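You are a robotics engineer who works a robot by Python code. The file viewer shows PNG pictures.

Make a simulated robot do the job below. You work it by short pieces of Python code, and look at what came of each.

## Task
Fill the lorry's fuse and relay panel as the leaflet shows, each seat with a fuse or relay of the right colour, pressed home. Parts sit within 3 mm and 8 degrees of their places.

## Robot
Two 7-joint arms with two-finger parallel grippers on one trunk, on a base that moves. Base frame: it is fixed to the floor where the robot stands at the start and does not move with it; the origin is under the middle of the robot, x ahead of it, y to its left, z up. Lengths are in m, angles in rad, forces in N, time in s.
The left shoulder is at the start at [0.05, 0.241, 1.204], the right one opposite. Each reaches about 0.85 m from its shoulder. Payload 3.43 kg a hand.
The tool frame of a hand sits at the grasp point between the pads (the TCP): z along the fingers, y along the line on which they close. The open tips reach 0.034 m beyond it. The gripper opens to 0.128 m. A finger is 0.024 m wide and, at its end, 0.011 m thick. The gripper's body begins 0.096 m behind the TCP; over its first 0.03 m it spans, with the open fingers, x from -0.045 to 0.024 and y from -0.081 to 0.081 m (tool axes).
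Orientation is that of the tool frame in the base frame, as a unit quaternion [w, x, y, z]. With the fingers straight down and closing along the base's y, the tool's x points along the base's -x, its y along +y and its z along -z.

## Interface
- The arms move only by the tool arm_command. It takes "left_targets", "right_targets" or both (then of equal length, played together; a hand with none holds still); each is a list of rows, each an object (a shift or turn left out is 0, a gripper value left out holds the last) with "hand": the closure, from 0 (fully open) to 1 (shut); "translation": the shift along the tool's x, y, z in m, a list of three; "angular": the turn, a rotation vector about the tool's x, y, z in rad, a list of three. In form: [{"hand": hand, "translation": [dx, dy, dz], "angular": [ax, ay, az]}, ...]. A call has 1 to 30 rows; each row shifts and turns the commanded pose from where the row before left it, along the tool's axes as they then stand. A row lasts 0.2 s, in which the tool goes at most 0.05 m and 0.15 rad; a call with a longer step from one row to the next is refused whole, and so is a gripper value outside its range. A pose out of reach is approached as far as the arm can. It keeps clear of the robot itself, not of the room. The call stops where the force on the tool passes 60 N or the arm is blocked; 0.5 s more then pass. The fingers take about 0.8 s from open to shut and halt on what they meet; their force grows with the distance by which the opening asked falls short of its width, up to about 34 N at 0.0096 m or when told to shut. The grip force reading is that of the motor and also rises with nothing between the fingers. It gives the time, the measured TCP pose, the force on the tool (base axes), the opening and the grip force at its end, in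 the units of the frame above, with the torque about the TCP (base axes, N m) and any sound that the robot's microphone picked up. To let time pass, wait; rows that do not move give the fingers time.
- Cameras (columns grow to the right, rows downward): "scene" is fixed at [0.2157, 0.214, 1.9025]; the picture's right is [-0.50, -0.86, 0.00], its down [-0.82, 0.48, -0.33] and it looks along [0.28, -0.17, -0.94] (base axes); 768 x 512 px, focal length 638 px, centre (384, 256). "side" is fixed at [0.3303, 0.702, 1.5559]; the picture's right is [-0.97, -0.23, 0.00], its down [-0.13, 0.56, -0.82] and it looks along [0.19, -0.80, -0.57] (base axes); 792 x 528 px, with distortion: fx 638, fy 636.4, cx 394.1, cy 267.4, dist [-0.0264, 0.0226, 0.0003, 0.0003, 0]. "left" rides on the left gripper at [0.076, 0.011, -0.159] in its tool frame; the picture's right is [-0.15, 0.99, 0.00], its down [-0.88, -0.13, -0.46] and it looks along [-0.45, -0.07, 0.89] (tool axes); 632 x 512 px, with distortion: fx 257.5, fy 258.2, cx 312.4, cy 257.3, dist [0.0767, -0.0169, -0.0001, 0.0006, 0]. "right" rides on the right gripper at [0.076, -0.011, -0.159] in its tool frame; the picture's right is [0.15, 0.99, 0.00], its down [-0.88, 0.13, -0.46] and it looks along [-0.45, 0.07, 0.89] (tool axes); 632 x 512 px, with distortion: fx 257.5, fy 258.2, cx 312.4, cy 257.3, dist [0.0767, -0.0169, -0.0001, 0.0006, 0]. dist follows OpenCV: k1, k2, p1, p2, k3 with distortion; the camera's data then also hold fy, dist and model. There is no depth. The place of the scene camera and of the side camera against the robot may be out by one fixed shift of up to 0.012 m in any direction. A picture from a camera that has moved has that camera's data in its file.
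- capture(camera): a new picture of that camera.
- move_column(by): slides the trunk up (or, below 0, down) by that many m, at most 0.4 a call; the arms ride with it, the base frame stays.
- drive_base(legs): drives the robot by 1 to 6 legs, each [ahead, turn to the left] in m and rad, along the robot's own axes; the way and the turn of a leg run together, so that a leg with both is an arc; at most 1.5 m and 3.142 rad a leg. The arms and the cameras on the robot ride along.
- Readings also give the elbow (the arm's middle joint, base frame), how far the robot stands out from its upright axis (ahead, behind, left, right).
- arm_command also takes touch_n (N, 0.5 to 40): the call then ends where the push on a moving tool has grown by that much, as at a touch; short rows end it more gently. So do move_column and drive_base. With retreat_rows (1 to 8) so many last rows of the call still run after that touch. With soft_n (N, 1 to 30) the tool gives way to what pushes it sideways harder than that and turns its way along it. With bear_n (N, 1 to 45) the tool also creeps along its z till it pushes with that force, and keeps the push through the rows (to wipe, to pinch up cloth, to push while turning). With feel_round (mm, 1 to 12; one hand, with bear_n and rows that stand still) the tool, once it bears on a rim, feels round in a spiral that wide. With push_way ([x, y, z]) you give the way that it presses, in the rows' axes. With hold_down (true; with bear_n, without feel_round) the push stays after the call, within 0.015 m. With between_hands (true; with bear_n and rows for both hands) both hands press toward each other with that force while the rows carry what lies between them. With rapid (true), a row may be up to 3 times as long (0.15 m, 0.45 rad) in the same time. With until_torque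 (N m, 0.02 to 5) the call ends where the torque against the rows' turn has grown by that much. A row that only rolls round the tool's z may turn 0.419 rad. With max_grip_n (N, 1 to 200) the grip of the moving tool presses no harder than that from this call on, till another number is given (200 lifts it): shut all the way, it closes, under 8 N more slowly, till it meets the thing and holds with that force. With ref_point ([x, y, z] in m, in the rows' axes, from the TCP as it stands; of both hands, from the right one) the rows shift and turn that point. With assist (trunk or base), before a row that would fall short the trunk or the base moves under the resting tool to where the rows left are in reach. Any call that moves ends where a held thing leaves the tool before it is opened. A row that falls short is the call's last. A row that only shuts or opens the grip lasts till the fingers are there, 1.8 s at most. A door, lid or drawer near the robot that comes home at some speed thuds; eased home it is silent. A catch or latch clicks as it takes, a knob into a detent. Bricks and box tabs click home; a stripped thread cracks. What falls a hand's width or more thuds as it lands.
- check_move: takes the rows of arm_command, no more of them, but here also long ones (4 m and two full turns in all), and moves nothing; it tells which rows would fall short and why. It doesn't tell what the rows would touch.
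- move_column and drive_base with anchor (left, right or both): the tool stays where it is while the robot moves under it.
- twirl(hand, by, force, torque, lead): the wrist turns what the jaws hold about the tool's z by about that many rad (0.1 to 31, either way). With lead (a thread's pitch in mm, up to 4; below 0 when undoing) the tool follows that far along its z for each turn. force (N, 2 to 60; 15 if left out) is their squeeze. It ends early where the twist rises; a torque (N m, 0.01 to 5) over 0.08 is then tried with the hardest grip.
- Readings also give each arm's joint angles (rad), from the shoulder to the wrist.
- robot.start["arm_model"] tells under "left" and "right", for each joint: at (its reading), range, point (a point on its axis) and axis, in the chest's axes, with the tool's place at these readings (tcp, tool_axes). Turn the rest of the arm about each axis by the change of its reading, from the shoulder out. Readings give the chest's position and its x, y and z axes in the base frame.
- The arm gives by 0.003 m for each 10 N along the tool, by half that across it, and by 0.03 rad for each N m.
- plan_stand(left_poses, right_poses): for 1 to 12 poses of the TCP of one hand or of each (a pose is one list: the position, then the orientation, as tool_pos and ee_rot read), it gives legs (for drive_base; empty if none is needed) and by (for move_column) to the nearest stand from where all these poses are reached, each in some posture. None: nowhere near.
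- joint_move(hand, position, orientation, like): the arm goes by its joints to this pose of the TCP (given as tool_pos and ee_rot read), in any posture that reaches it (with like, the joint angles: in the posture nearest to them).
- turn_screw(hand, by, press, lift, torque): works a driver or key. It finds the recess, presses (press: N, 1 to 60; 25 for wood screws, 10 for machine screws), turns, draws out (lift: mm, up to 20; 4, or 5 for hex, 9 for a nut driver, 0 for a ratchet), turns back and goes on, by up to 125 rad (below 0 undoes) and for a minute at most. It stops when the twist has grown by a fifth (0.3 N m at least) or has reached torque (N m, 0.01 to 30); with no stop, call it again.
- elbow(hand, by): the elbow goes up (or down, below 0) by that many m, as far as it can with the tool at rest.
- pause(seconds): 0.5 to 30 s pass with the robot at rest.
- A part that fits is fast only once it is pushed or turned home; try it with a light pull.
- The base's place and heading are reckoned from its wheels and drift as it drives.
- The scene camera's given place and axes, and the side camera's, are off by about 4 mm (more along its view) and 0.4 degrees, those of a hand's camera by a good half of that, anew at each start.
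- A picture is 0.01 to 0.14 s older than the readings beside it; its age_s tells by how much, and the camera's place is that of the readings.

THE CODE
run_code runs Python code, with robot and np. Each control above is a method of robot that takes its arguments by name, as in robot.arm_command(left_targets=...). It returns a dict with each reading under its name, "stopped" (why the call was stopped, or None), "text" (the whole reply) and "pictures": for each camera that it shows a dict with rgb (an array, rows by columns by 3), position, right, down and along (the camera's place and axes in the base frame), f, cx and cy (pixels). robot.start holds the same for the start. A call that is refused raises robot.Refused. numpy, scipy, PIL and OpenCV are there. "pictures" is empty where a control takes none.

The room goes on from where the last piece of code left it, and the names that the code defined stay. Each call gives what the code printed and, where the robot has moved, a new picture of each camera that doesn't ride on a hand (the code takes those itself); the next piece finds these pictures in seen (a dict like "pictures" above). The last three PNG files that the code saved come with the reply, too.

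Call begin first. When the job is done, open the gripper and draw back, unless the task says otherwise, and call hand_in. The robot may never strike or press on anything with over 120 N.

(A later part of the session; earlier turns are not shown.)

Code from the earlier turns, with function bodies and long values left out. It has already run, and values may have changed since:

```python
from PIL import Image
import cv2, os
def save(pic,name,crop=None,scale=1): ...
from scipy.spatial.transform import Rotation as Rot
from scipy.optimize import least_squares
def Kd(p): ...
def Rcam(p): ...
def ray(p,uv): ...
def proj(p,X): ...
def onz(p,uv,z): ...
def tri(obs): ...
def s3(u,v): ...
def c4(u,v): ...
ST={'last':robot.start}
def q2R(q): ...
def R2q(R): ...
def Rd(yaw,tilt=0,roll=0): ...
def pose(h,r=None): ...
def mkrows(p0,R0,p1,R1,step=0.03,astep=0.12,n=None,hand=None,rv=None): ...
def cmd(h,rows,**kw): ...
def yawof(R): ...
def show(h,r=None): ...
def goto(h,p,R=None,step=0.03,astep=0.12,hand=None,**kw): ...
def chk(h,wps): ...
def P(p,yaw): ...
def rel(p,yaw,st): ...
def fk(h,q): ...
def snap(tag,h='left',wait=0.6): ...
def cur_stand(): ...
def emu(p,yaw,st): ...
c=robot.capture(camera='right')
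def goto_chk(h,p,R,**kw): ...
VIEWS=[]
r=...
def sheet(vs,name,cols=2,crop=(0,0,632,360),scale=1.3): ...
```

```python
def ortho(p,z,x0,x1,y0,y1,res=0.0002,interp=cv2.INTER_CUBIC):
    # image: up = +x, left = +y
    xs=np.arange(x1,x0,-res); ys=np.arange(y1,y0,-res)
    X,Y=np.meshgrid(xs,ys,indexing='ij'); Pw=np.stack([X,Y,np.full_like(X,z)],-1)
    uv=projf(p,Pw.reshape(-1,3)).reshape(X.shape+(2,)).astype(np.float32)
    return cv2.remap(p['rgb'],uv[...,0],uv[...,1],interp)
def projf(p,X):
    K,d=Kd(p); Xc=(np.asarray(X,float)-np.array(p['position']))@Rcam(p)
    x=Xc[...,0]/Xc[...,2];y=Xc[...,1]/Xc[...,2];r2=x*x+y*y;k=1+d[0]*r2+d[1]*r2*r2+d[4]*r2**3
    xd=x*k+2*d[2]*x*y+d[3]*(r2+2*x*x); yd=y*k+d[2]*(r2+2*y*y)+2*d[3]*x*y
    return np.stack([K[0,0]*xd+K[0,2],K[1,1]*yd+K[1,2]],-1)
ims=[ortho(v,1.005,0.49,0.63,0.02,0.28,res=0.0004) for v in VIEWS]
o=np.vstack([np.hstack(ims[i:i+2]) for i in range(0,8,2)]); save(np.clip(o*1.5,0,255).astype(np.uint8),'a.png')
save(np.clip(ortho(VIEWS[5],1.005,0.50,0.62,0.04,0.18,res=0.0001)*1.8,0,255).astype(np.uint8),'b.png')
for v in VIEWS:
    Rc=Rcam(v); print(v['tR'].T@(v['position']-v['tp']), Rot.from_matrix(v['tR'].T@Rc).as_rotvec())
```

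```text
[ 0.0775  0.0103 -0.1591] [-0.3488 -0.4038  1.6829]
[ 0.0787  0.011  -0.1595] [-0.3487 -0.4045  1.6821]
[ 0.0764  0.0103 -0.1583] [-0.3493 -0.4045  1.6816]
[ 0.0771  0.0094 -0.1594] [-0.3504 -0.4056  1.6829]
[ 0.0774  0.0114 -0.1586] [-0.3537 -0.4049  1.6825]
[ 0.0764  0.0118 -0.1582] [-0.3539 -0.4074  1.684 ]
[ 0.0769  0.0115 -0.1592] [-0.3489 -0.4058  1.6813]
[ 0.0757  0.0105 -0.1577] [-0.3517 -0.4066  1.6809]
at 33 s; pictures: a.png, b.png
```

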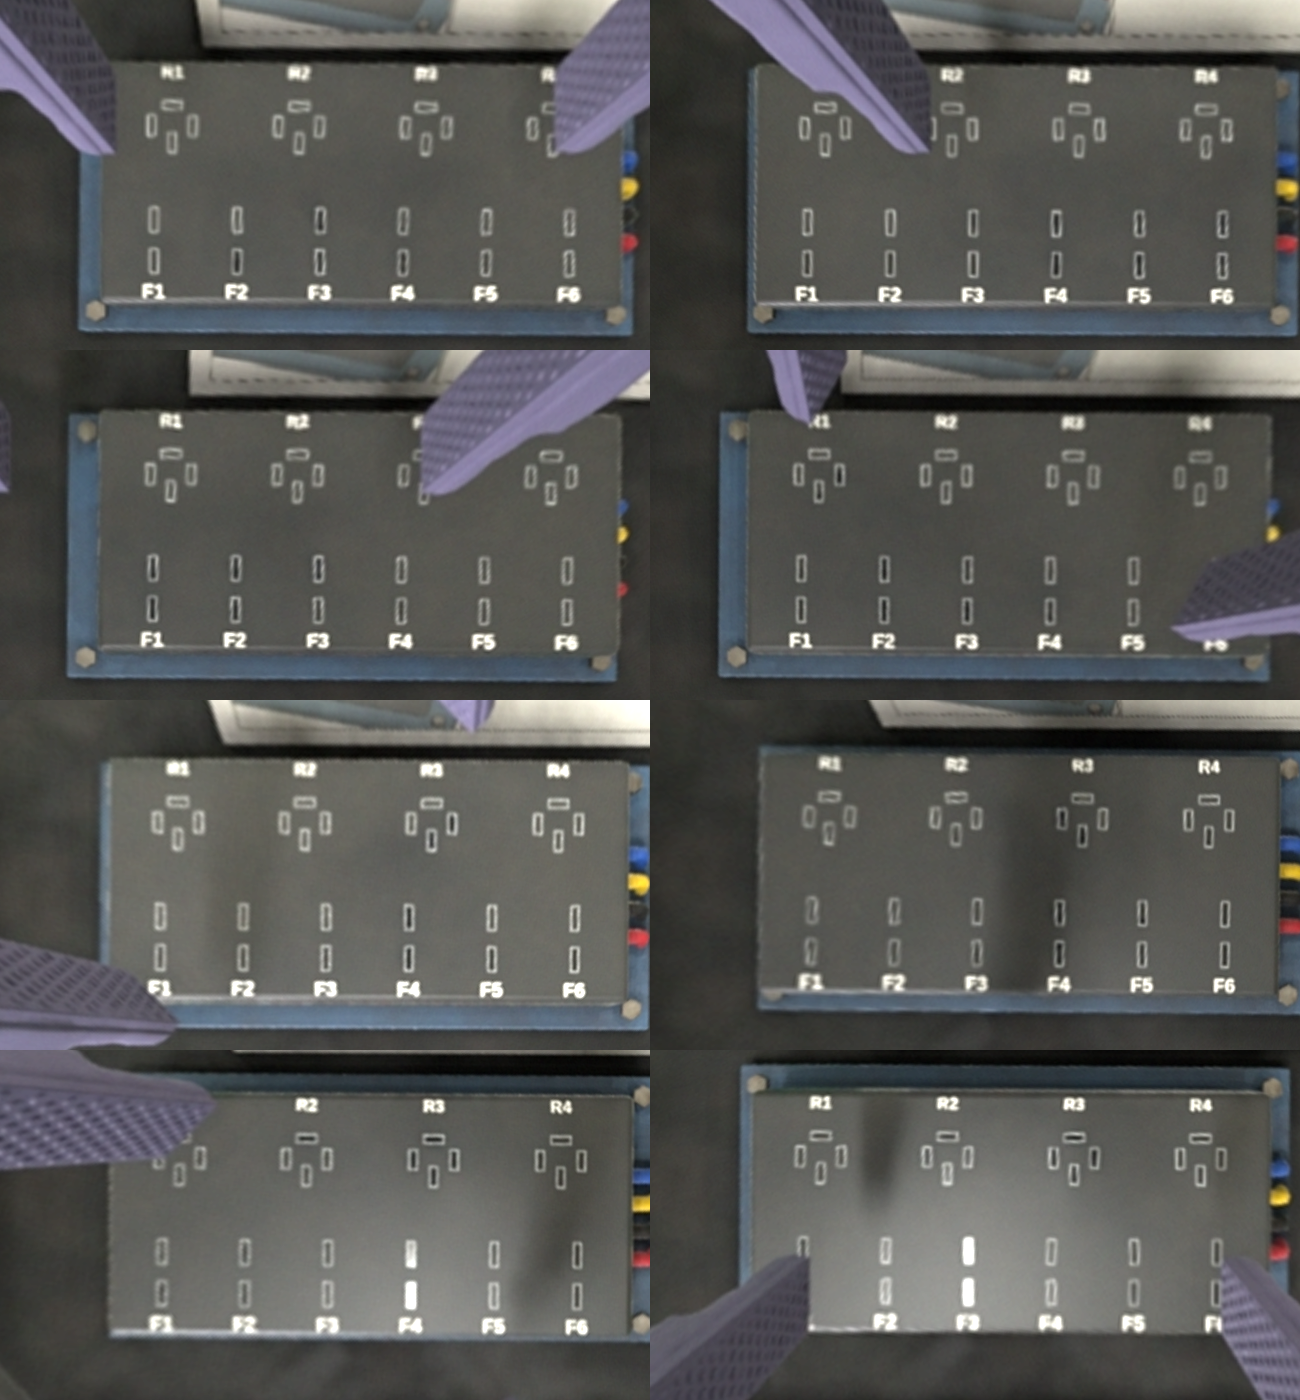

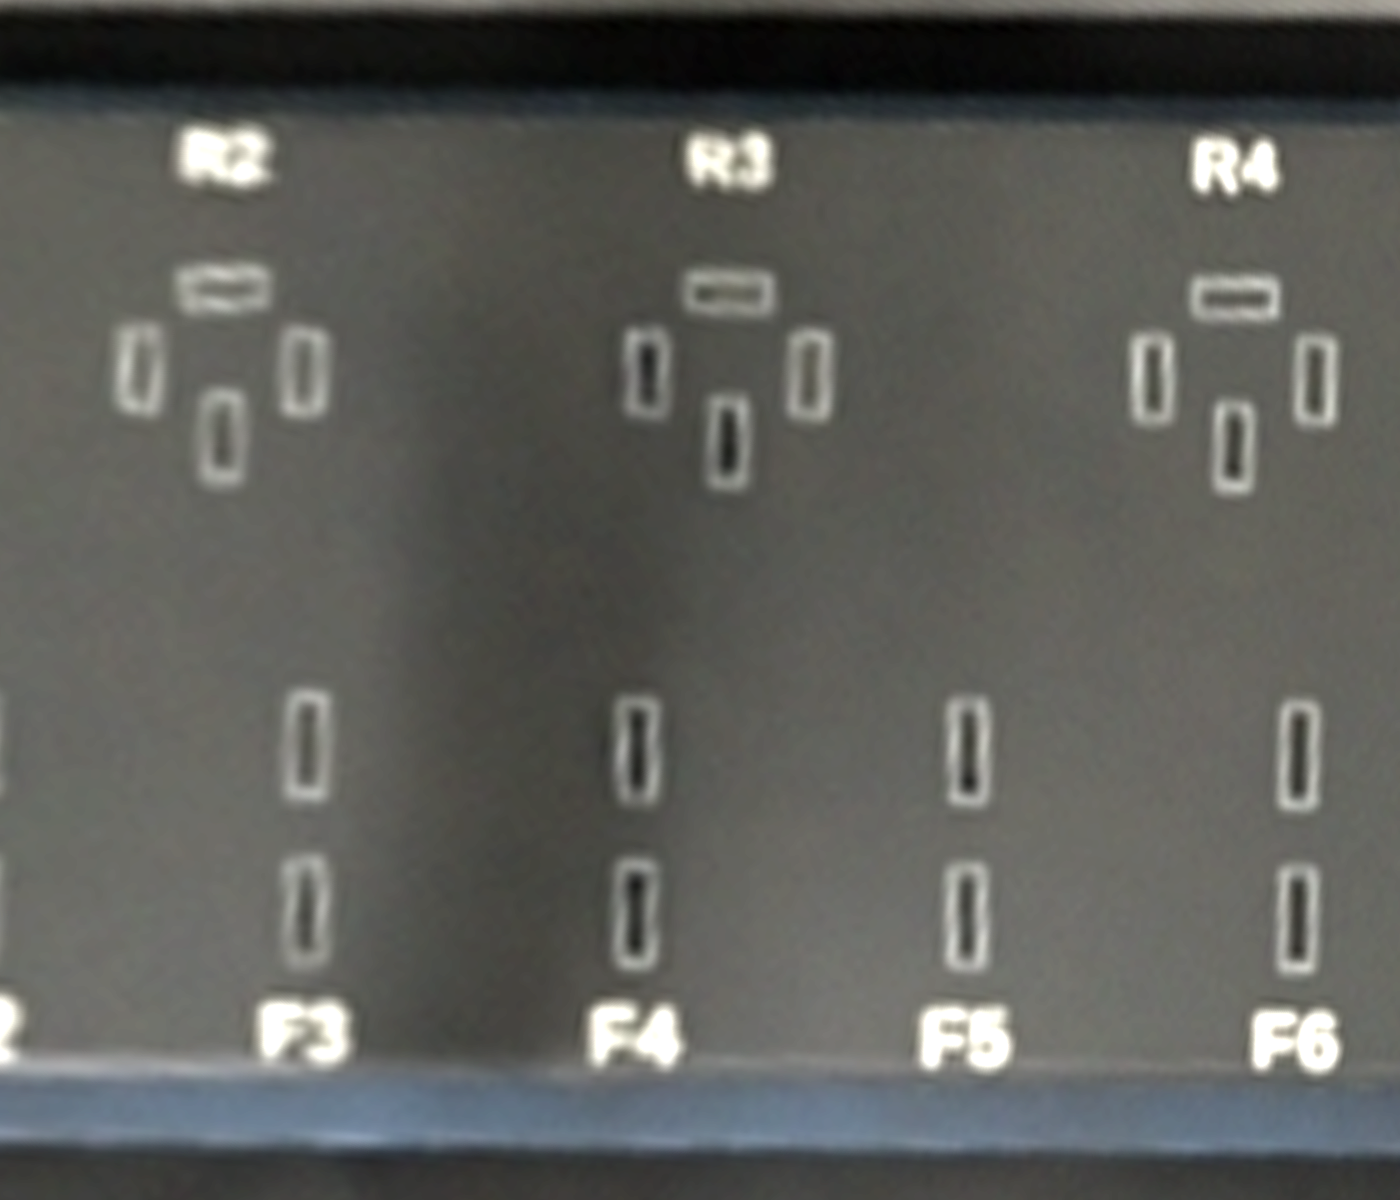

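```python
from scipy.ndimage import gaussian_filter
def panel_model(a):
    # panel frame: origin at relay-row centre line, mid panel; x away, y left
    rp,fp,top,side,bot,fx,fh=a
    out=[]
    for i in range(4):
        y=(1.5-i)*rp
        out+=[(top,y,0),(0,y+side,0),(0,y-side,0),(bot,y,0)]
    for i in range(6):
        y=(2.5-i)*fp
        out+=[(fx+fh,y,0),(fx-fh,y,0)]
    return np.array(out)
PM0=np.array([.0506,.03305,.0082,.00815,-.0067,-.0457,.0082])
SZ=[(3.4,7.8),(7.8,3.4),(7.8,3.4),(7.8,3.4)]*4+[(10,3.4)]*12
def T(R,p):
    M=np.eye(4);M[:3,:3]=R;M[:3,3]=p;return M
def Tv(v): return T(Rot.from_rotvec(v[:3]).as_matrix(),v[3:6])
def vT(M): return np.r_[Rot.from_matrix(M[:3,:3]).as_rotvec(),M[:3,3]]
def ap(M,X): return np.asarray(X)@M[:3,:3].T+M[:3,3]
inv=np.linalg.inv
def withpose(v,M):
    w=dict(v); w['position']=M[:3,3]; w['right'],w['down'],w['along']=M[:3,0],M[:3,1],M[:3,2]; return w
def camT(v): return T(Rcam(v),v['position'])
def frame_tpl(sx,sy,res,half,blur):
    g=np.arange(-half,half+1)*res*1000; X,Y=np.meshgrid(g,g,indexing='ij')
    sg=lambda t:np.clip(t/(res*1000)+.5,0,1)
    o=sg(sx/2+.35-abs(X))*sg(sy/2+.35-abs(Y)); i=sg(sx/2-.35-abs(X))*sg(sy/2-.35-abs(Y))
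    m=(abs(X)<sx/2+1.6)&(abs(Y)<sy/2+1.6)
    t=gaussian_filter(o-i,blur/(res*1000)); n=gaussian_filter(i,blur/(res*1000))
    B=np.stack([np.ones(m.sum()),X[m],Y[m],n[m]],1); Q,_=np.linalg.qr(B)
    tt=t[m]-Q@(Q.T@t[m]); tt/=np.linalg.norm(tt)
    k=np.zeros_like(t);k[m]=tt
    return k.astype(np.float32),m,Q
RES=0.00015;HALF=48
TPL={s:frame_tpl(s[0],s[1],RES,HALF,0.5) for s in set(SZ)}
def detect(v,Mc,pm,search=0.0012,thr=0.72):
    # Mc: camera in the panel frame
    w=withpose(v,Mc); g=v['rgb'].astype(np.float32); ns=int(search/RES); out={}
    gg=np.arange(-HALF-ns,HALF+ns+1)*RES; X,Y=np.meshgrid(gg,gg,indexing='ij')
    for j,c in enumerate(pm):
        uv=projf(w,np.stack([X+c[0],Y+c[1],0*X],-1)).astype(np.float32)
        if uv.min()<1 or uv[...,0].max()>630 or uv[...,1].max()>350: continue
        pc=cv2.remap(g,uv[...,0],uv[...,1],cv2.INTER_CUBIC); pt=pc[...,1].copy(); k,m,Q=TPL[SZ[j]]
        cc=cv2.matchTemplate(pt,k,cv2.TM_CCORR); a,b=np.unravel_index(cc.argmax(),cc.shape)
        if a in(0,2*ns) or b in(0,2*ns): continue
        da=.5*(cc[a-1,b]-cc[a+1,b])/(cc[a-1,b]-2*cc[a,b]+cc[a+1,b]); db=.5*(cc[a,b-1]-cc[a,b+1])/(cc[a,b-1]-2*cc[a,b]+cc[a,b+1])
        s=pt[a:a+2*HALF+1,b:b+2*HALF+1][m]; s=s-Q@(Q.T@s); sc_=cc[a,b]/np.linalg.norm(s)
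        if sc_<thr: continue
        out[j]=projf(w,np.array([c[0]+(a+da-ns)*RES,c[1]+(b+db-ns)*RES,0]))
    return out
def coarse(v,Mc,pm,rng=0.008):
    w=withpose(v,Mc); res=0.0003
    xs=np.arange(-0.064-rng,0.016+rng,res); ys=np.arange(-0.095-rng,0.095+rng,res); X,Y=np.meshgrid(xs,ys,indexing='ij')
    uv=projf(w,np.stack([X,Y,0*X],-1)).astype(np.float32); im=cv2.remap(v['rgb'][...,1].astype(np.float32),uv[...,0],uv[...,1],cv2.INTER_LINEAR)
    im=np.clip(im-gaussian_filter(im,5),-15,15)
    xs2=np.arange(-0.064,0.016,res); ys2=np.arange(-0.095,0.095,res); X,Y=np.meshgrid(xs2,ys2,indexing='ij'); t=np.zeros_like(X)
    for c,s in zip(pm,SZ):
        d=np.maximum(abs(X-c[0])*1000-s[0]/2,abs(Y-c[1])*1000-s[1]/2); t+=np.exp(-d*d/.5)
    t=t-gaussian_filter(t,5); cc=cv2.matchTemplate(im,t.astype(np.float32),cv2.TM_CCORR); a,b=np.unravel_index(cc.argmax(),cc.shape)
    M=Mc.copy(); M[0,3]-=a*res-rng; M[1,3]-=b*res-rng; return M
def pnp(v,Mc,pm,det,prior=(0.01,0.003)):
    js=list(det); uv=np.array([det[j] for j in js])
    f=lambda x:np.r_[((projf(withpose(v,Mc@Tv(x)),pm[js])-uv)/0.15).ravel(),x[:3]/prior[0],x[3:]/prior[1]]
    s=least_squares(f,np.zeros(6),loss='soft_l1',x_scale=1e-3); return Mc@Tv(s.x),np.sqrt(np.mean((s.fun[:-6]*.15)**2))
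TP=T(Rot.from_euler('z',-0.45,degrees=True).as_matrix(),[0.581,0.134,1.005])
pm=panel_model(PM0)
for v in VIEWS:
    M=coarse(v,inv(TP)@camT(v),pm)
    for s_ in (0.0016,0.001,0.0008):
        d=detect(v,M,pm,s_); M,e=pnp(v,M,pm,d)
    v['det']=d; v['Mc']=M; print(v['tag'],len(d),round(e,3),vT(camT(v)@inv(M)))
```

```text
p0 25 0.067 [ 0.0002  0.0072 -0.0077  0.5789  0.1353  1.006 ]
p1 27 0.058 [-0.0019  0.0023 -0.0057  0.5781  0.1338  1.0061]
p2 25 0.076 [-0.0013  0.0006 -0.0081  0.5797  0.136   1.0055]
p3 26 0.041 [-0.0012  0.0057 -0.0078  0.5794  0.1366  1.006 ]
p4 28 0.037 [-0.0005  0.0015 -0.0055  0.5806  0.1328  1.0056]
p5 28 0.064 [ 0.0015  0.0012 -0.0089  0.5827  0.1325  1.005 ]
p6 26 0.059 [-0.0027 -0.0011 -0.0076  0.5865  0.1318  1.0064]
p7 26 0.067 [ 0.0014 -0.0025 -0.007   0.5872  0.1358  1.0052]
at 33 s; pictures: none, as the robot has not moved
```

```python
p0,R0=pose('left'); CMD={'T':T(R0,p0)}
def mv(p,R=None,step=0.03,astep=0.12,hand=None,n=None,check=True,rv=None,**kw):
    C=CMD['T']; p=np.array(p,float); R=C[:3,:3] if R is None else R
    rows=mkrows(C[:3,3],C[:3,:3],p,R,step,astep,n=n,hand=hand,rv=rv)
    if check:
        t=robot.check_move(left_targets=rows[:30])['text']
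        if 'every row' not in t: raise Exception('reach: '+t[:300])
    for i in range(0,len(rows),30):
        r=cmd('left',rows[i:i+30],**kw)
        if r['stopped']:
            pp,RR=pose('left'); CMD['T']=T(RR,pp); return r
    CMD['T']=T(R,p); return r
def snap(tag,wait=0.6,keep=True):
    r=robot.pause(seconds=wait); ST['last']=r
    p=dict(robot.capture(camera='left')['pictures']['left']); p['tag']=tag; p['tp'],p['tR']=pose('left'); p['q']=np.array(r['left_joint angles']); p['open']=r['left_opening']; p['cmd']=CMD['T'].copy(); p['F']=np.array(r['left_wrist_force'])
    if keep: VIEWS.append(p)
    return p
def locate(v,M=None,thr=0.72):
    if M is None: M=coarse(v,inv(TP)@camT(v),pm)
    for s_ in (0.0018,0.001,0.0008):
        d=detect(v,M,pm,s_,thr)
        if len(d)<5: v['det']=d; v['Mc']=None; return None
        M,e=pnp(v,M,pm,d)
    v['det']=d; v['Mc']=M; v['e']=e; return M
seq=[([.53,.02,1.085],Rd(180)),([.52,-.06,1.085],Rd(180)),([.52,-.06,1.085],Rd(135)),([.52,-.06,1.085],Rd(90)),([.52,-.13,1.085],Rd(90)),([.52,-.20,1.085],Rd(90)),([.52,-.17,1.085],Rd(45)),([.52,-.17,1.085],Rd(0)),([.52,-.11,1.085],Rd(0)),([.52,-.04,1.085],Rd(0)),([.53,.04,1.085],Rd(0)),([.56,.11,1.10],Rd(0,18)),([.55,.11,1.10],Rd(0,-12)),([.55,.11,1.11],Rd(0,0,-15)),([.55,.11,1.11],Rd(0,0,12))]
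for i,(p,R) in enumerate(seq):
    try: mv(p,R)
    except Exception as ex: print(i,ex); continue
    v=snap('q%d'%i); locate(v)
    print(v['tag'],len(v['det']),(v['tp']-p)*1000,Rot.from_matrix(v['tR']@R.T).as_rotvec()*1000,ST['last']['left_elbow'])
sheet(VIEWS[8:14],'a.png'); sheet(VIEWS[14:20],'b.png')
```

```text
q0 28 [-0.5  0.3  0.9] [-2. -2.  4.] [0.4431, 0.3079, 1.3564]
q1 23 [-1.5 -0.9 -0.6] [-2. -2.  6.] [0.4557, 0.2305, 1.3644]
q2 5 [-0.1  0.2 -1. ] [-0.7658 -1.8487  3.2045] [0.4656, 0.2376, 1.3421]
q3 8 [ 0.3  0.4 -1.3] [5.6537 2.8268 7.0671] [0.4748, 0.2383, 1.3282]
q4 0 [ 1.6  0.9 -1.3] [5.6537 2.8268 7.0671] [0.4732, 0.164, 1.3202]
q5 0 [-0.1 -0.1 -1.5] [5.6537 2.8268 7.0671] [0.4574, 0.0919, 1.3138]
q6 0 [ 0.8  1.6 -0.9] [ 0.7656 -1.8483  3.1068] [0.4709, 0.1265, 1.3066]
q7 11 [ 0.8  1.3 -0.6] [2. 4. 4.] [0.4727, 0.1266, 1.2949]
q8 18 [ 0.2  0.2 -1.9] [0. 2. 6.] [0.4864, 0.1853, 1.3007]
q9 20 [ 1.  -0.2 -1.9] [-2.  2.  6.] [0.4833, 0.2585, 1.2962]
q10 24 [ 1.4  0.5 -0.2] [0. 4. 6.] [0.4619, 0.3327, 1.284]
q11 23 [-0.3  1.6 -0.8] [6.862  1.0192 4.9855] [0.4593, 0.3513, 1.2713]
q12 26 [-0.5  1.  -0.8] [-4.6043  5.1281  5.5478] [0.425, 0.4004, 1.2757]
q13 28 [-0.3  1.7 -0.7] [-5.1529  5.6863  2.7654] [0.4551, 0.3325, 1.313]
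q14 25 [-0.5  1.9 -0.8] [ 5.1281  1.9886 -0.209 ] [0.4139, 0.4162, 1.2684]
at 61 s; pictures: scene, side, a.png, b.png
```

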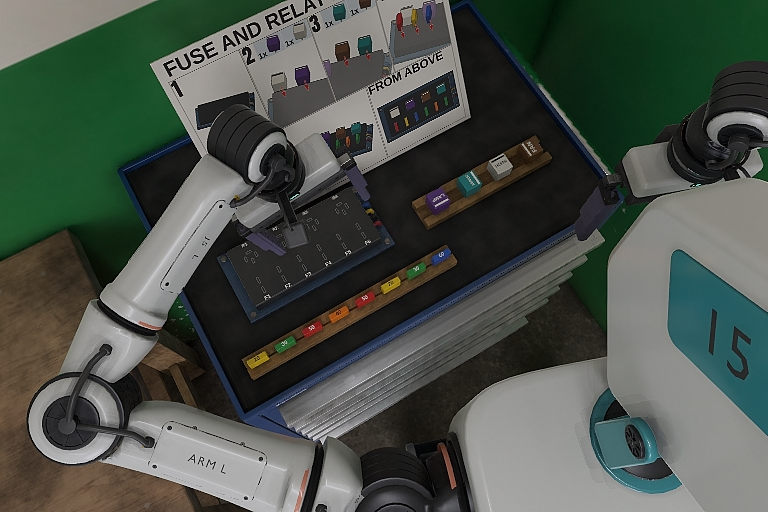

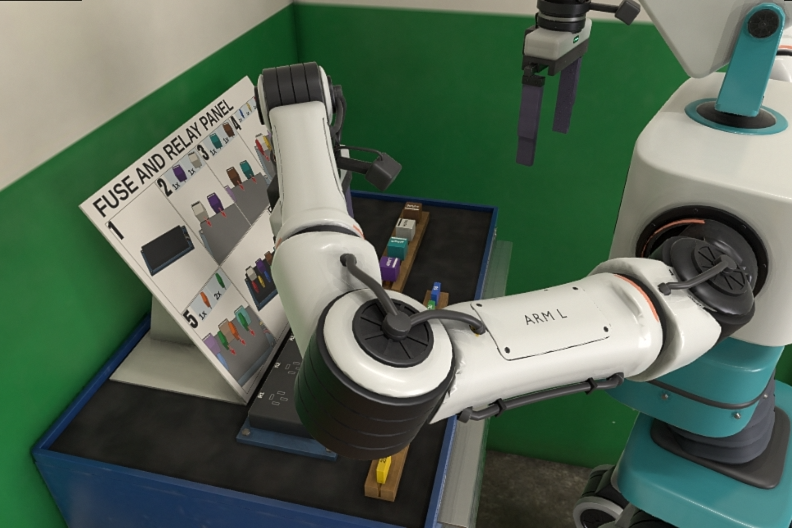

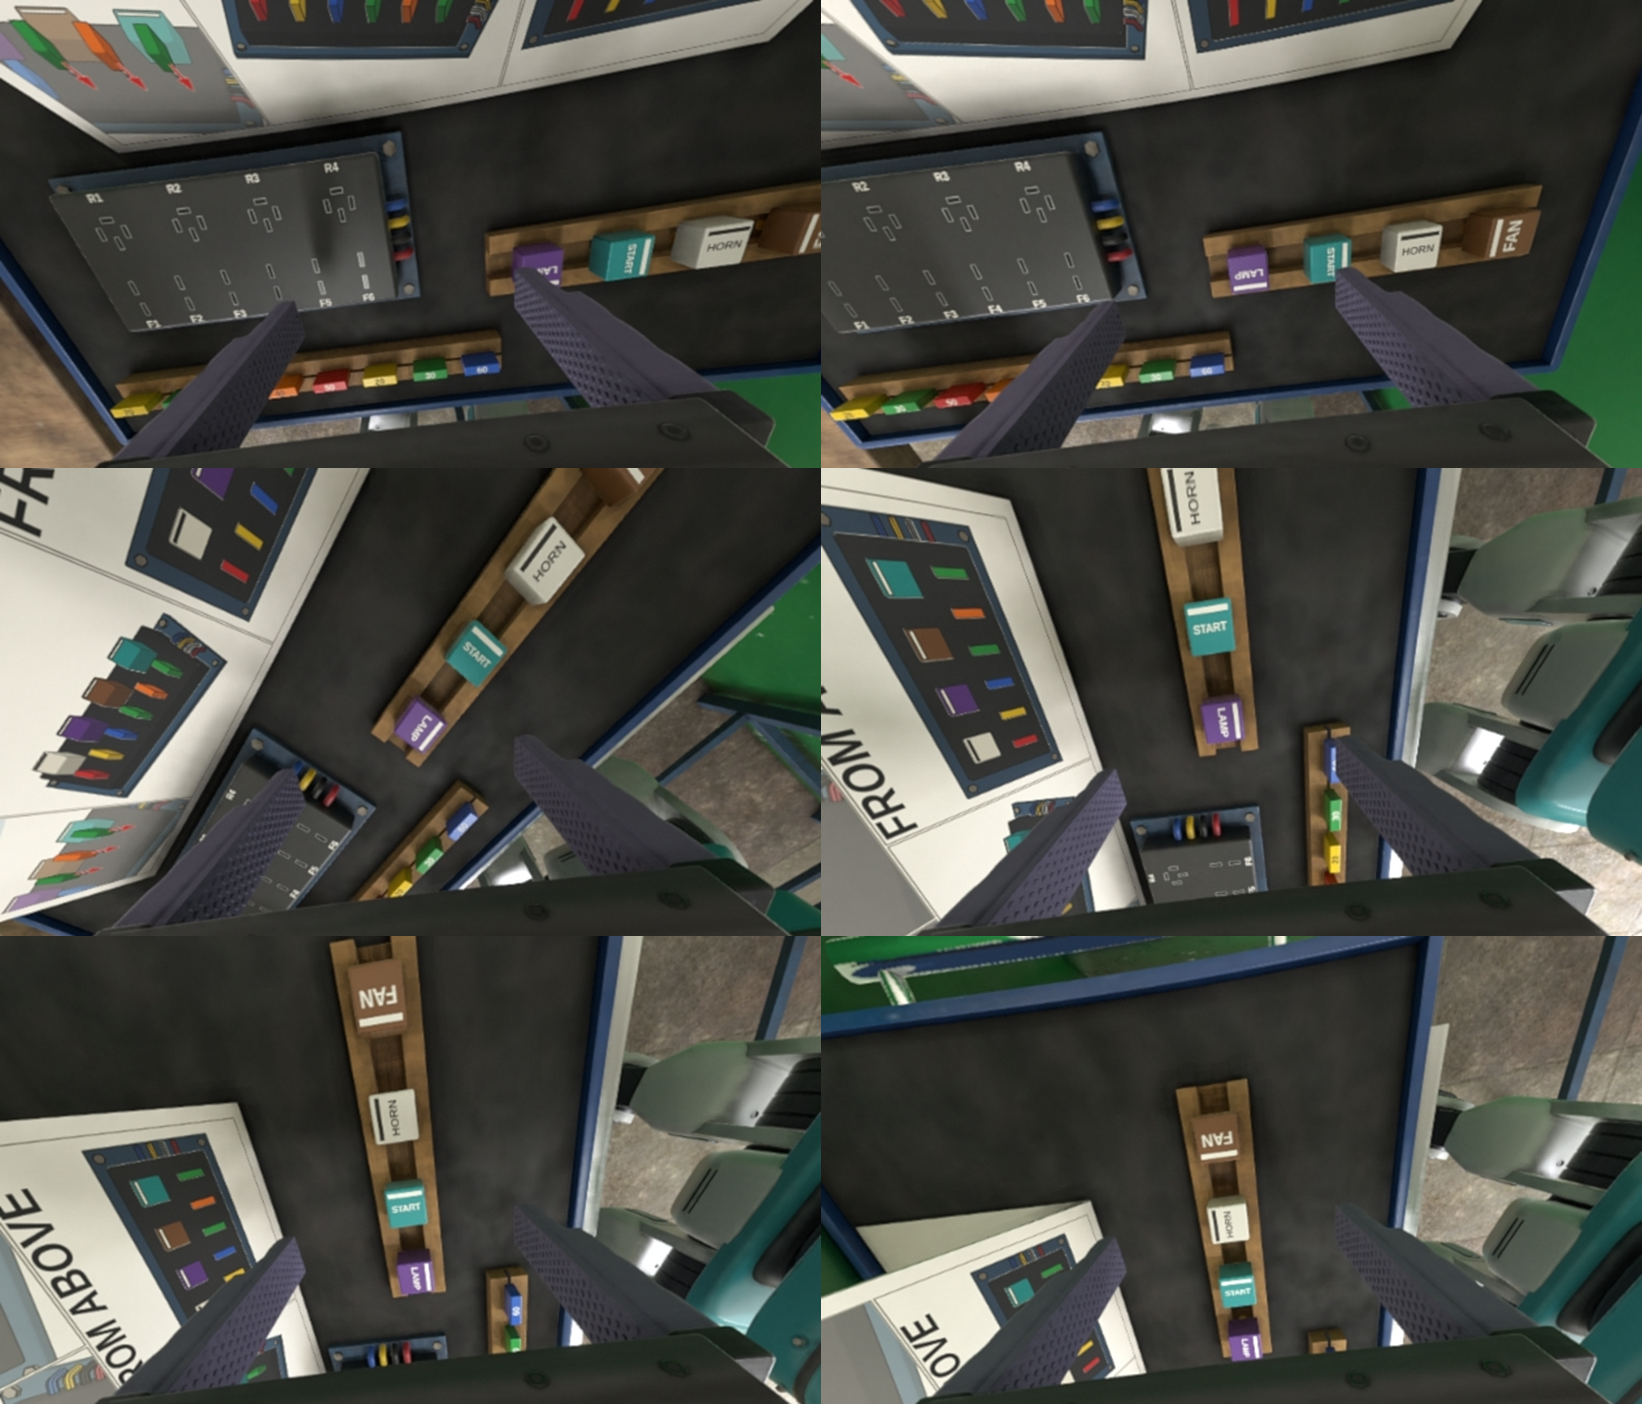

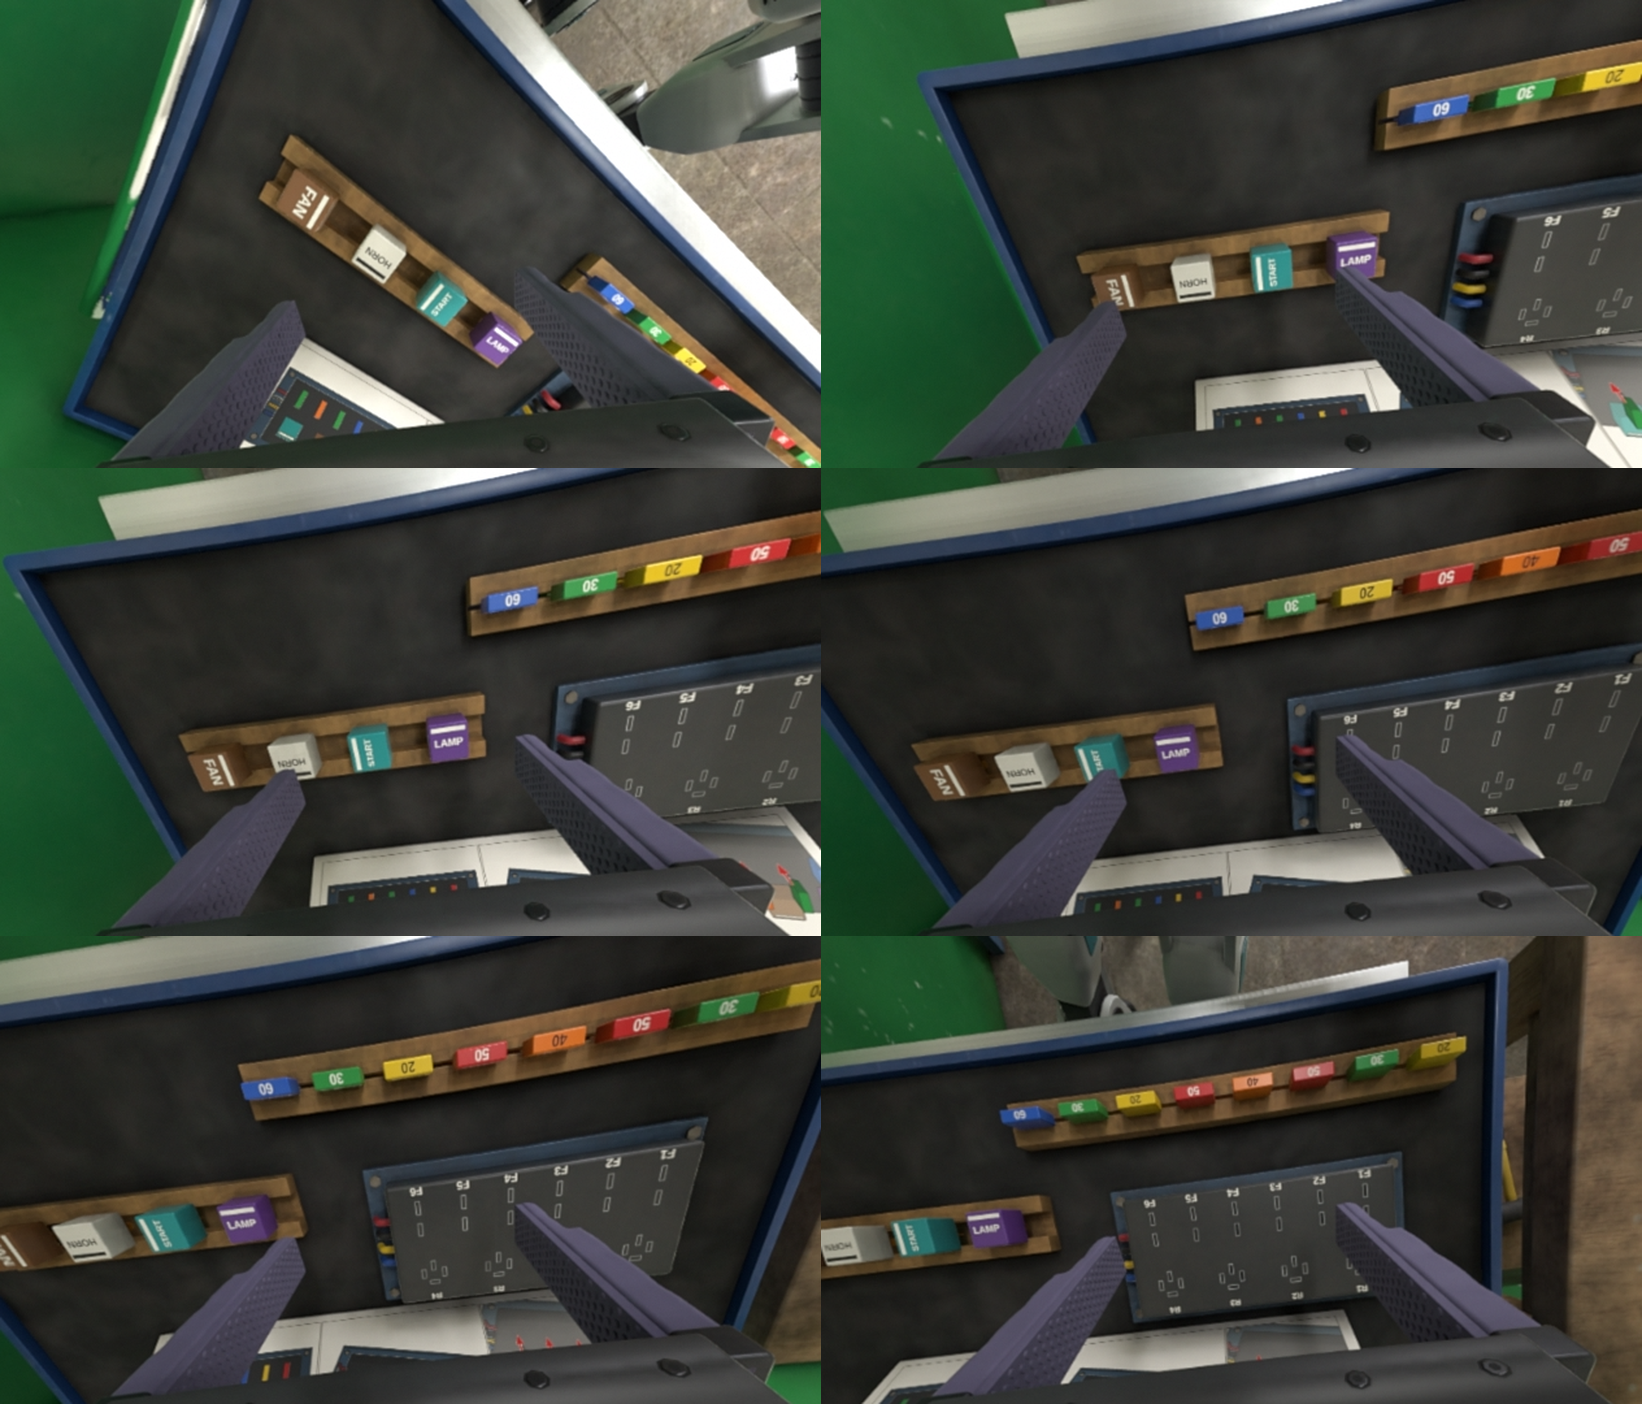

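```python
X0=Tv(np.mean([vT(inv(T(v['tR'],v['tp']))@camT(v)) for v in VIEWS],0)); print('X0',vT(X0))
def toolread(v):
    A=T(v['tR'],v['tp']); B=camT(v)@inv(X0); return A@Tv(0.5*vT(inv(A)@B))
def bundle(vs,PMi,TPi,Xi,verbose=True):
    n=len(vs)
    def unpack(x): return PMi+x[:7],TPi@Tv(x[7:13]),Xi@Tv(x[13:19]),[v['Mc']@Tv(x[19+6*i:25+6*i]) for i,v in enumerate(vs)]
    TR=[toolread(v) for v in vs]
    def f(x):
        a,tp,X,Ms=unpack(x); m=panel_model(a); o=[]
        for v,M,tr in zip(vs,Ms,TR):
            js=list(v['det']); o.append(((projf(withpose(v,M),m[js])-np.array([v['det'][j] for j in js]))/0.08).ravel())
            d=vT(inv(tr)@tp@M@inv(X)); o.append(d/np.r_[[.002]*3,[.0006]*3])
        o.append(vT(inv(X0)@X)/np.r_[[.005]*3,[.003]*3])
        return np.concatenate(o)
    s=least_squares(f,np.zeros(19+6*n),x_scale=1e-3,loss='soft_l1'); a,tp,X,Ms=unpack(s.x)
    sd_=np.sqrt(np.diag(inv(s.jac.T@s.jac)))[:19]
    for v,M,tr in zip(vs,Ms,TR):
        v['Mc']=M
        if verbose:
            t=tp@M@inv(X); print(v['tag'],'read-true',np.round((tr[:3,3]-t[:3,3])*1e3,2),np.round(Rot.from_matrix(tr[:3,:3]@t[:3,:3].T).as_rotvec()*1e3,1), ('cmd-true',np.round((v['cmd'][:3,3]-t[:3,3])*1e3,2),np.round(Rot.from_matrix(v['cmd'][:3,:3]@t[:3,:3].T).as_rotvec()*1e3,1)) if 'cmd' in v else '')
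    print('PM',a*1e3,'\nTP',vT(tp),'\ndX',vT(inv(X0)@X)*1e3,'\nX',vT(X),'\nsd',sd_*1e3)
    return a,tp,X
good=[v for v in VIEWS if v.get('Mc') is not None and len(v['det'])>=11]
PM,TP,XC=bundle(good,PM0,TP,X0); pm=panel_model(PM)
```

```text
X0 [-0.3498 -0.4055  1.6822  0.0769  0.011  -0.1589]
p0 read-true [ 0.11  0.25 -0.1 ] [ 0.9  0.8 -0.4] 
p1 read-true [-0.48  0.17  0.2 ] [-0.6 -1.2  1.2] 
p2 read-true [-0.19 -0.33  0.07] [ 0.  -1.7 -1.3] 
p3 read-true [ 0.02 -0.19  0.04] [-0.4  0.9 -0.2] 
p4 read-true [ 0.08  0.08 -0.01] [-0.4 -1.1  1.3] 
p5 read-true [-0.58  0.39 -0.47] [ 1.1 -0.5 -1.1] 
p6 read-true [-0.22 -0.26  0.5 ] [-1.9  0.4 -1. ] 
p7 read-true [ 0.17  0.05 -0.04] [ 1.2 -1.2 -0.7] 
q0 read-true [ 0.28 -0.22  0.43] [-0.   0.4 -0.3] ('cmd-true', array([ 1.67, -0.08, -0.26]), array([ 0.9,  2.7, -3.4]))
q1 read-true [0.2  0.52 0.2 ] [-0.8  0.6  1.4] ('cmd-true', array([2.34, 0.76, 0.26]), array([ 0.4,  2.4, -3.2]))
q7 read-true [-0.08  0.22  0.04] [1.3 0.9 0.1] ('cmd-true', array([-0.48, -1.15,  1.18]), array([-0.4, -2.8, -4.2]))
q8 read-true [-0.1  -0.37 -0.25] [-0.1 -0.5  0.5] ('cmd-true', array([ 0.17, -1.18,  1.32]), array([-0.5, -3.6, -5.2]))
q9 read-true [-0.23 -0.29 -1.05] [0.  0.3 0.7] ('cmd-true', array([-0.84, -0.04,  0.2 ]), array([ 0.8, -2.7, -4.7]))
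q10 read-true [ 0.38 -0.22  0.52] [-1.4  0.7  0.2] ('cmd-true', array([-0.29, -0.9 ,  0.76]), array([-1.5, -3.2, -5.2]))
q11 read-true [ 0.5  -0.67 -0.75] [ 1.7  0.5 -0.3] ('cmd-true', array([ 0.87, -2.2 ,  0.38]), array([-5.1, -0. , -5.6]))
q12 read-true [ 0.   -0.1   0.11] [ 0.3  1.1 -0. ] ('cmd-true', array([ 0.68, -0.91,  0.71]), array([ 4.6, -2.8, -6.1]))
q13 read-true [ 0.18  0.46 -0.2 ] [-2.  -0.3 -0.8] ('cmd-true', array([ 0.22, -0.29,  1.01]), array([ 2.1, -5. , -3.5]))
q14 read-true [-0.06  0.49  0.24] [ 0.6 -0.5  0.5] ('cmd-true', array([ 0.36, -0.9 ,  0.51]), array([-3. , -2.4, -0.8]))
PM [ 52.0201  34.0145   8.3681   8.3654  -6.9129 -46.9961   8.4639] 
TP [-0.0004 -0.0008 -0.0076  0.5844  0.1353  0.9941] 
dX [-1.4398  0.6532  1.0174  0.8249 -0.6759  5.207 ] 
X [-0.3516 -0.4061  1.6828  0.075   0.0116 -0.154 ] 
sd [0.0883 0.0578 0.0208 0.0163 0.0192 0.0805 0.0158 0.6925 0.8117 1.4692 0.2306 0.2327 1.6386 0.7559 0.9423 1.3922 0.2545 0.7769 1.4671]
at 61 s; pictures: none, as the robot has not moved
```

```python
for v in VIEWS:
    if v.get('Mc') is None or len(v['det'])<11: v['Mc']=inv(TP)@toolread(v)@XC; v['weak']=True
VD={v['tag']:v for v in VIEWS}
def pv(v): return withpose(v,v['Mc'])
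def patch(v,c,z,hx,hy,res=0.0002):
    return ortho(pv(v),z,c[0]-hx,c[0]+hx,c[1]-hy,c[1]+hy,res)
REL={'lamp':(-0.0635,-0.210),'teal':(-0.0635,-0.268),'horn':(-0.0635,-0.326),'fan':(-0.0635,-0.384)}
def zsweep(c,tags,zs,hx,hy):
    o=[]
    for z in zs:
        P_=[patch(VD[t],c,z,hx,hy,0.0004).astype(float).mean(2) for t in tags]; P_=[(a-a.mean())/a.std() for a in P_]
        o.append(np.var(P_,0).mean())
    return zs[int(np.argmin(o))],min(o)
zs=np.arange(0.0,0.025,0.0001)
print('lamp',zsweep(REL['lamp'],['q1','q8','q9','q10','p1','q11'],zs,.012,.012))
print('teal',zsweep(REL['teal'],['q0','q7','q8','q10','q11'],zs,.012,.012))
print('horn',zsweep(REL['horn'],['q0','q1','q7','q9','q10'],zs,.012,.012))
rows=[]
for t in ['q1','q8','q9','q7','q4']:
    rows.append(ortho(pv(VD[t]),0.011,-0.09,-0.04,-0.42,-0.18,0.0002))
save(np.clip(np.vstack(rows)*1.3,0,255).astype(np.uint8),'a.png')
```

```text
lamp (np.float64(0.0088), np.float64(0.013535194017584625))
teal (np.float64(0.0089), np.float64(0.025407262589735788))
horn (np.float64(0.0088), np.float64(0.02305179419613762))
at 61 s; pictures: a.png
```

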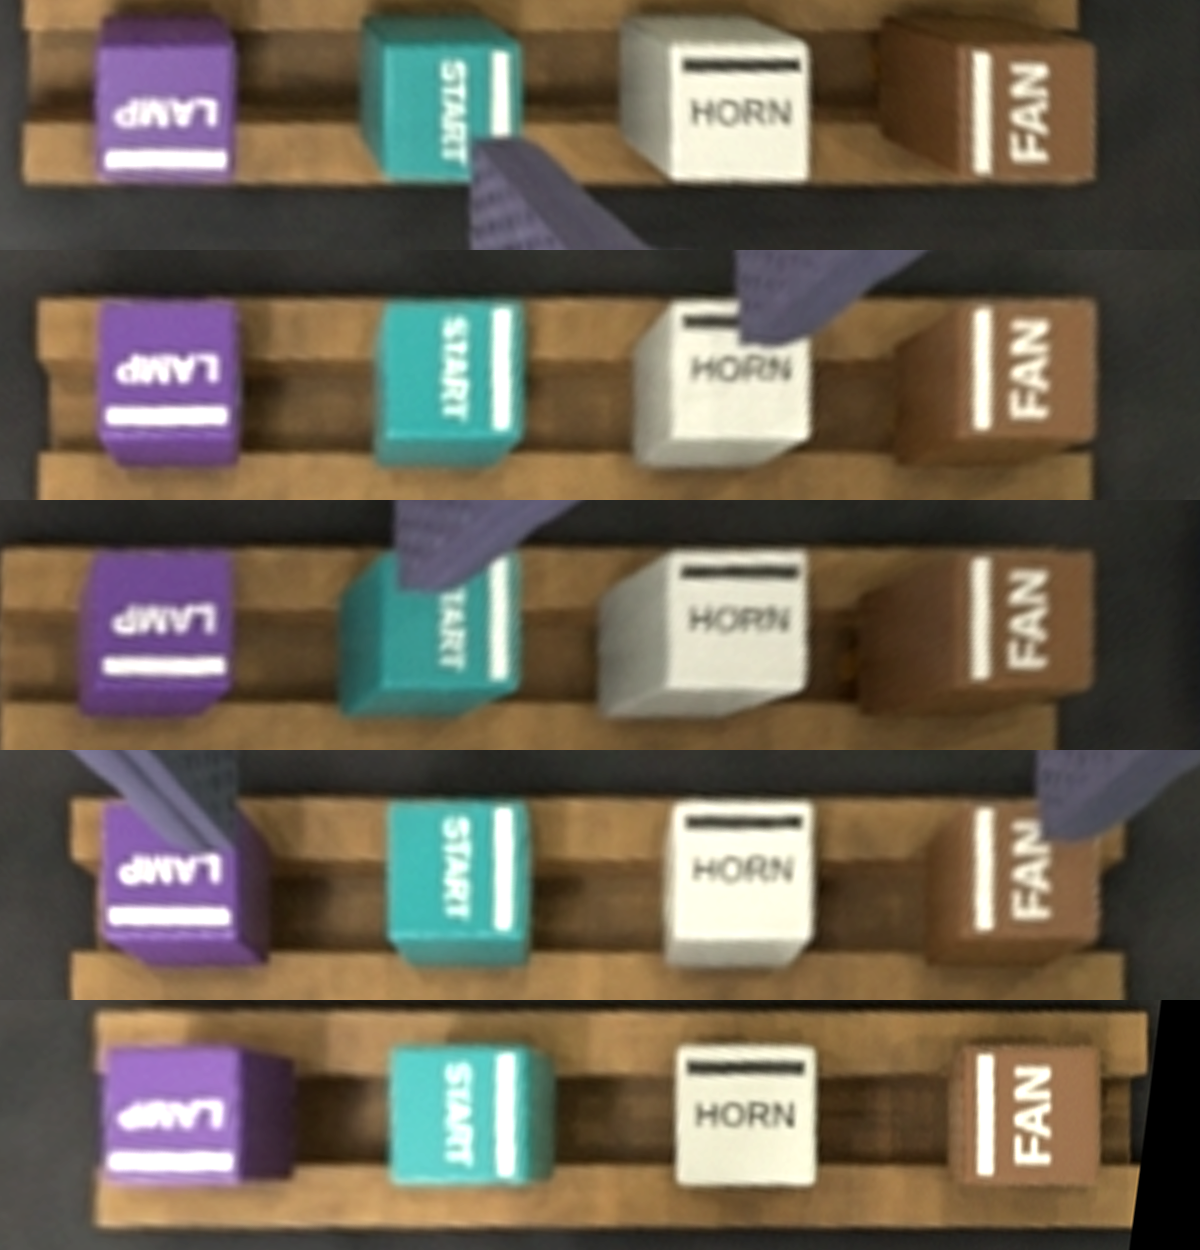

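```python
from scipy.special import erf
def fit_rect(w,Tp,c,size,ang=0,margin=0.0016,chan=None,free_size=True):
    # fit a blurred rectangle lying in the plane z=0 of frame Tp (given in the frame of w's pose); c centre, size (along x, along y)
    res=0.00025; gx=np.arange(-size[0]/2-margin,size[0]/2+margin+1e-9,res); gy=np.arange(-size[1]/2-margin,size[1]/2+margin+1e-9,res)
    X,Y=np.meshgrid(gx,gy,indexing='ij'); c=np.array(c,float); s0=np.array(size,float)
    for it in range(3):
        ca,sa=np.cos(ang),np.sin(ang)
        uv=projf(w,ap(Tp,np.stack([c[0]+ca*X-sa*Y,c[1]+sa*X+ca*Y,0*X],-1))).astype(np.float32)
        im=cv2.remap(w['rgb'].astype(np.float32),uv[...,0],uv[...,1],cv2.INTER_CUBIC); im=im.mean(2) if chan is None else im@np.array(chan)
        def f(x):
            a=(X-x[0])*np.cos(x[2])+(Y-x[1])*np.sin(x[2]); b=-(X-x[0])*np.sin(x[2])+(Y-x[1])*np.cos(x[2]); s=0.0007+x[5]
            hx,hy=s0[0]/2+x[3]/2,s0[1]/2+x[4]/2
            m=(erf((a+hx)/s)-erf((a-hx)/s))*(erf((b+hy)/s)-erf((b-hy)/s))/4
            A=np.stack([m.ravel(),np.ones(m.size)],1); k=np.linalg.lstsq(A,im.ravel(),rcond=None)[0]
            return (A@k-im.ravel())/abs(k[0])
        s=least_squares(f,np.zeros(6),x_scale=[1e-4,1e-4,1e-2,1e-4,1e-4,1e-4],loss='soft_l1',f_scale=0.15); x=s.x
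        c=c+np.array([ca*x[0]-sa*x[1],sa*x[0]+ca*x[1]]); ang+=x[2]
    return c,ang,s0+x[3:5],np.sqrt(np.mean(s.fun**2))
ZR=0.00885; TZ=T(np.eye(3),[0,0,ZR])
STR={'lamp':((-0.073,-0.2135),180),'teal':((-0.0635,-0.281),-90),'horn':((-0.054,-0.329),0),'fan':((-0.0635,-0.377),90)}
for k,(c,a) in STR.items():
    for t in ['q0','q1','q2','q3','q4','q5','q6','q7','q8','q9','q10','p1']:
        w=pv(VD[t]); uv=projf(w,[c[0],c[1],ZR])
        if not(25<uv[0]<607 and 25<uv[1]<330): continue
        cc,an,sz,e=fit_rect(w,TZ,c,(0.003,0.024),np.radians(a))
        if e<0.13: print(k,t,'W' if VD[t].get('weak') else ' ',np.round(cc*1e3,2),round(np.degrees(an),2),np.round(sz*1e3,2),round(e,3))
for t in ['q3','q4','q7','q6']:
    print('horn body',t,fit_rect(pv(VD[t]),TZ,(-0.0635,-0.329),(.028,.028)))
FY=[0.1415-0.0445*i for i in range(8)]
for i in (1,2,3,4,5):
    print(i,zsweep((-0.1435,FY[i]),['p0','p2','p3','p4','p5','q10','q11'][:(7 if i>1 else 3)],zs,.004,.01))
rows=[ortho(pv(VD[t]),0.004,-0.16,-0.125,-0.19,0.16,0.00025) for t in ['p0','p2','p4','p5','q10','q11','q0','q13']]
save(np.clip(np.vstack(rows)*1.3,0,255).astype(np.uint8),'a.png')
```

```text
code22:16: RuntimeWarning: divide by zero encountered in divide
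  return (A@k-im.ravel())/abs(k[0])
lamp q0   [ -71.87 -216.95] 175.44 [ 0.   23.59] 0.0
lamp q1   [ -72.54 -213.06] 179.82 [ 3.42 24.39] 0.041
lamp q2 W [ -72.64 -213.2 ] 179.91 [ 3.43 24.41] 0.04
lamp q3 W [ -72.87 -212.52] 180.04 [ 0.   25.69] 0.0
lamp q4 W [ -72.25 -212.91] 179.97 [ 0.   26.09] 0.0
lamp q5 W [ -73.12 -212.3 ] 180.62 [ 0.   26.49] 0.0
lamp q6 W [ -72.13 -213.16] 179.83 [ 3.77 24.6 ] 0.038
lamp q7   [ -72.55 -212.94] 179.53 [ 3.3  24.31] 0.033
lamp q8   [ -72.52 -213.04] 180.33 [ 3.37 24.34] 0.033
lamp q9   [ -72.56 -213.14] 179.85 [ 3.4  24.58] 0.038
lamp q10   [ -72.48 -212.89] 180.29 [ 3.37 24.45] 0.033
lamp p1   [ -72.55 -212.98] 180.13 [ 3.32 24.47] 0.04
teal q0   [ -63.11 -280.81] -89.81 [ 3.42 24.58] 0.035
teal q1   [ -60.72 -280.66] -90.24 [ 0.  24.4] 0.0
teal q2 W [ -63.32 -280.72] -90.02 [ 3.29 24.34] 0.038
teal q3 W [ -63.44 -280.25] -89.99 [ 3.24 24.35] 0.037
teal q4 W [ -62.89 -280.45] -90.06 [ 3.38 24.59] 0.039
teal q5 W [ -63.9  -280.11] -89.69 [ 0.   26.52] 0.0
teal q6 W [ -62.44 -280.66] -90.06 [ 0.   25.62] 0.0
teal q7   [ -63.13 -280.54] -90.04 [ 0.   25.87] 0.0
teal q8   [ -63.05 -280.66] -90.07 [ 3.38 24.59] 0.035
teal q9   [ -63.34 -280.8 ] -90.34 [ 0.   25.25] 0.0
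teal q10   [ -62.99 -280.36] -90.24 [ 3.38 24.42] 0.027
teal p1   [ -63.05 -280.53] -90.14 [ 3.39 24.41] 0.03
horn q0   [ -53.54 -329.86] 0.08 [ 0.   24.37] 0.0
horn q1   [ -53.58 -329.48] 0.05 [ 0.   24.16] 0.0
horn q2 W [ -53.81 -329.21] -0.08 [ 2.49 23.8 ] 0.08
horn q4 W [ -53.33 -328.96] 0.04 [-0.   23.88] 0.0
horn q5 W [ -54.2  -328.97] -0.09 [-0.   23.94] 0.0
horn q6 W [ -53.12 -329.35] 0.07 [-0.   24.08] 0.0
horn q7   [ -53.67 -329.15] -0.01 [ 0.  23.9] 0.0
horn q8   [ -53.88 -332.83] -2.71 [-0.   23.36] 0.0
horn q9   [ -53.57 -329.86] 0.04 [ 0.   24.42] 0.0
horn q10   [ -53.53 -329.71] 0.07 [ 0.   24.56] 0.0
fan q1   [ -63.13 -377.9 ] 90.37 [ 3.39 24.47] 0.032
fan q4 W [ -62.84 -377.37] 90.02 [ 3.22 24.32] 0.031
fan q5 W [ -63.72 -377.39] 89.69 [ 3.35 24.34] 0.03
fan q6 W [ -62.65 -377.77] 89.98 [ 3.32 24.47] 0.022
fan q7   [ -63.13 -377.52] 89.96 [ 3.39 24.55] 0.032
fan q8   [ -63.02 -377.72] 89.85 [ 3.36 24.37] 0.025
fan q9   [ -62.92 -378.01] 89.96 [ 3.43 24.54] 0.029
horn body q3 (array([-0.0637, -0.3273]), np.float64(-0.013744347327527325), array([0.118 , 0.1174]), np.float64(6.0033968994732746e-09))
horn body q4 (array([-0.0635, -0.3292]), np.float64(0.0003668849462375994), array([0.076 , 0.0759]), np.float64(5.787102158365679e-09))
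horn body q7 (array([-0.064 , -0.3289]), np.float64(0.001700642034046118), array([0.0815, 0.0813]), np.float64(7.427622349363077e-09))
horn body q6 (array([-0.0638, -0.3293]), np.float64(0.0015532568718619202), array([0.0745, 0.0743]), np.float64(5.681679472627915e-09))
1 (np.float64(0.0083), np.float64(0.21631784587686428))
2 (np.float64(0.0054), np.float64(0.3450296519158666))
3 (np.float64(0.0055000000000000005), np.float64(0.11753078808082175))
4 (np.float64(0.0054), np.float64(0.06895881003464124))
5 (np.float64(0.0056), np.float64(0.22457809187212546))
at 61 s; pictures: a.png
```

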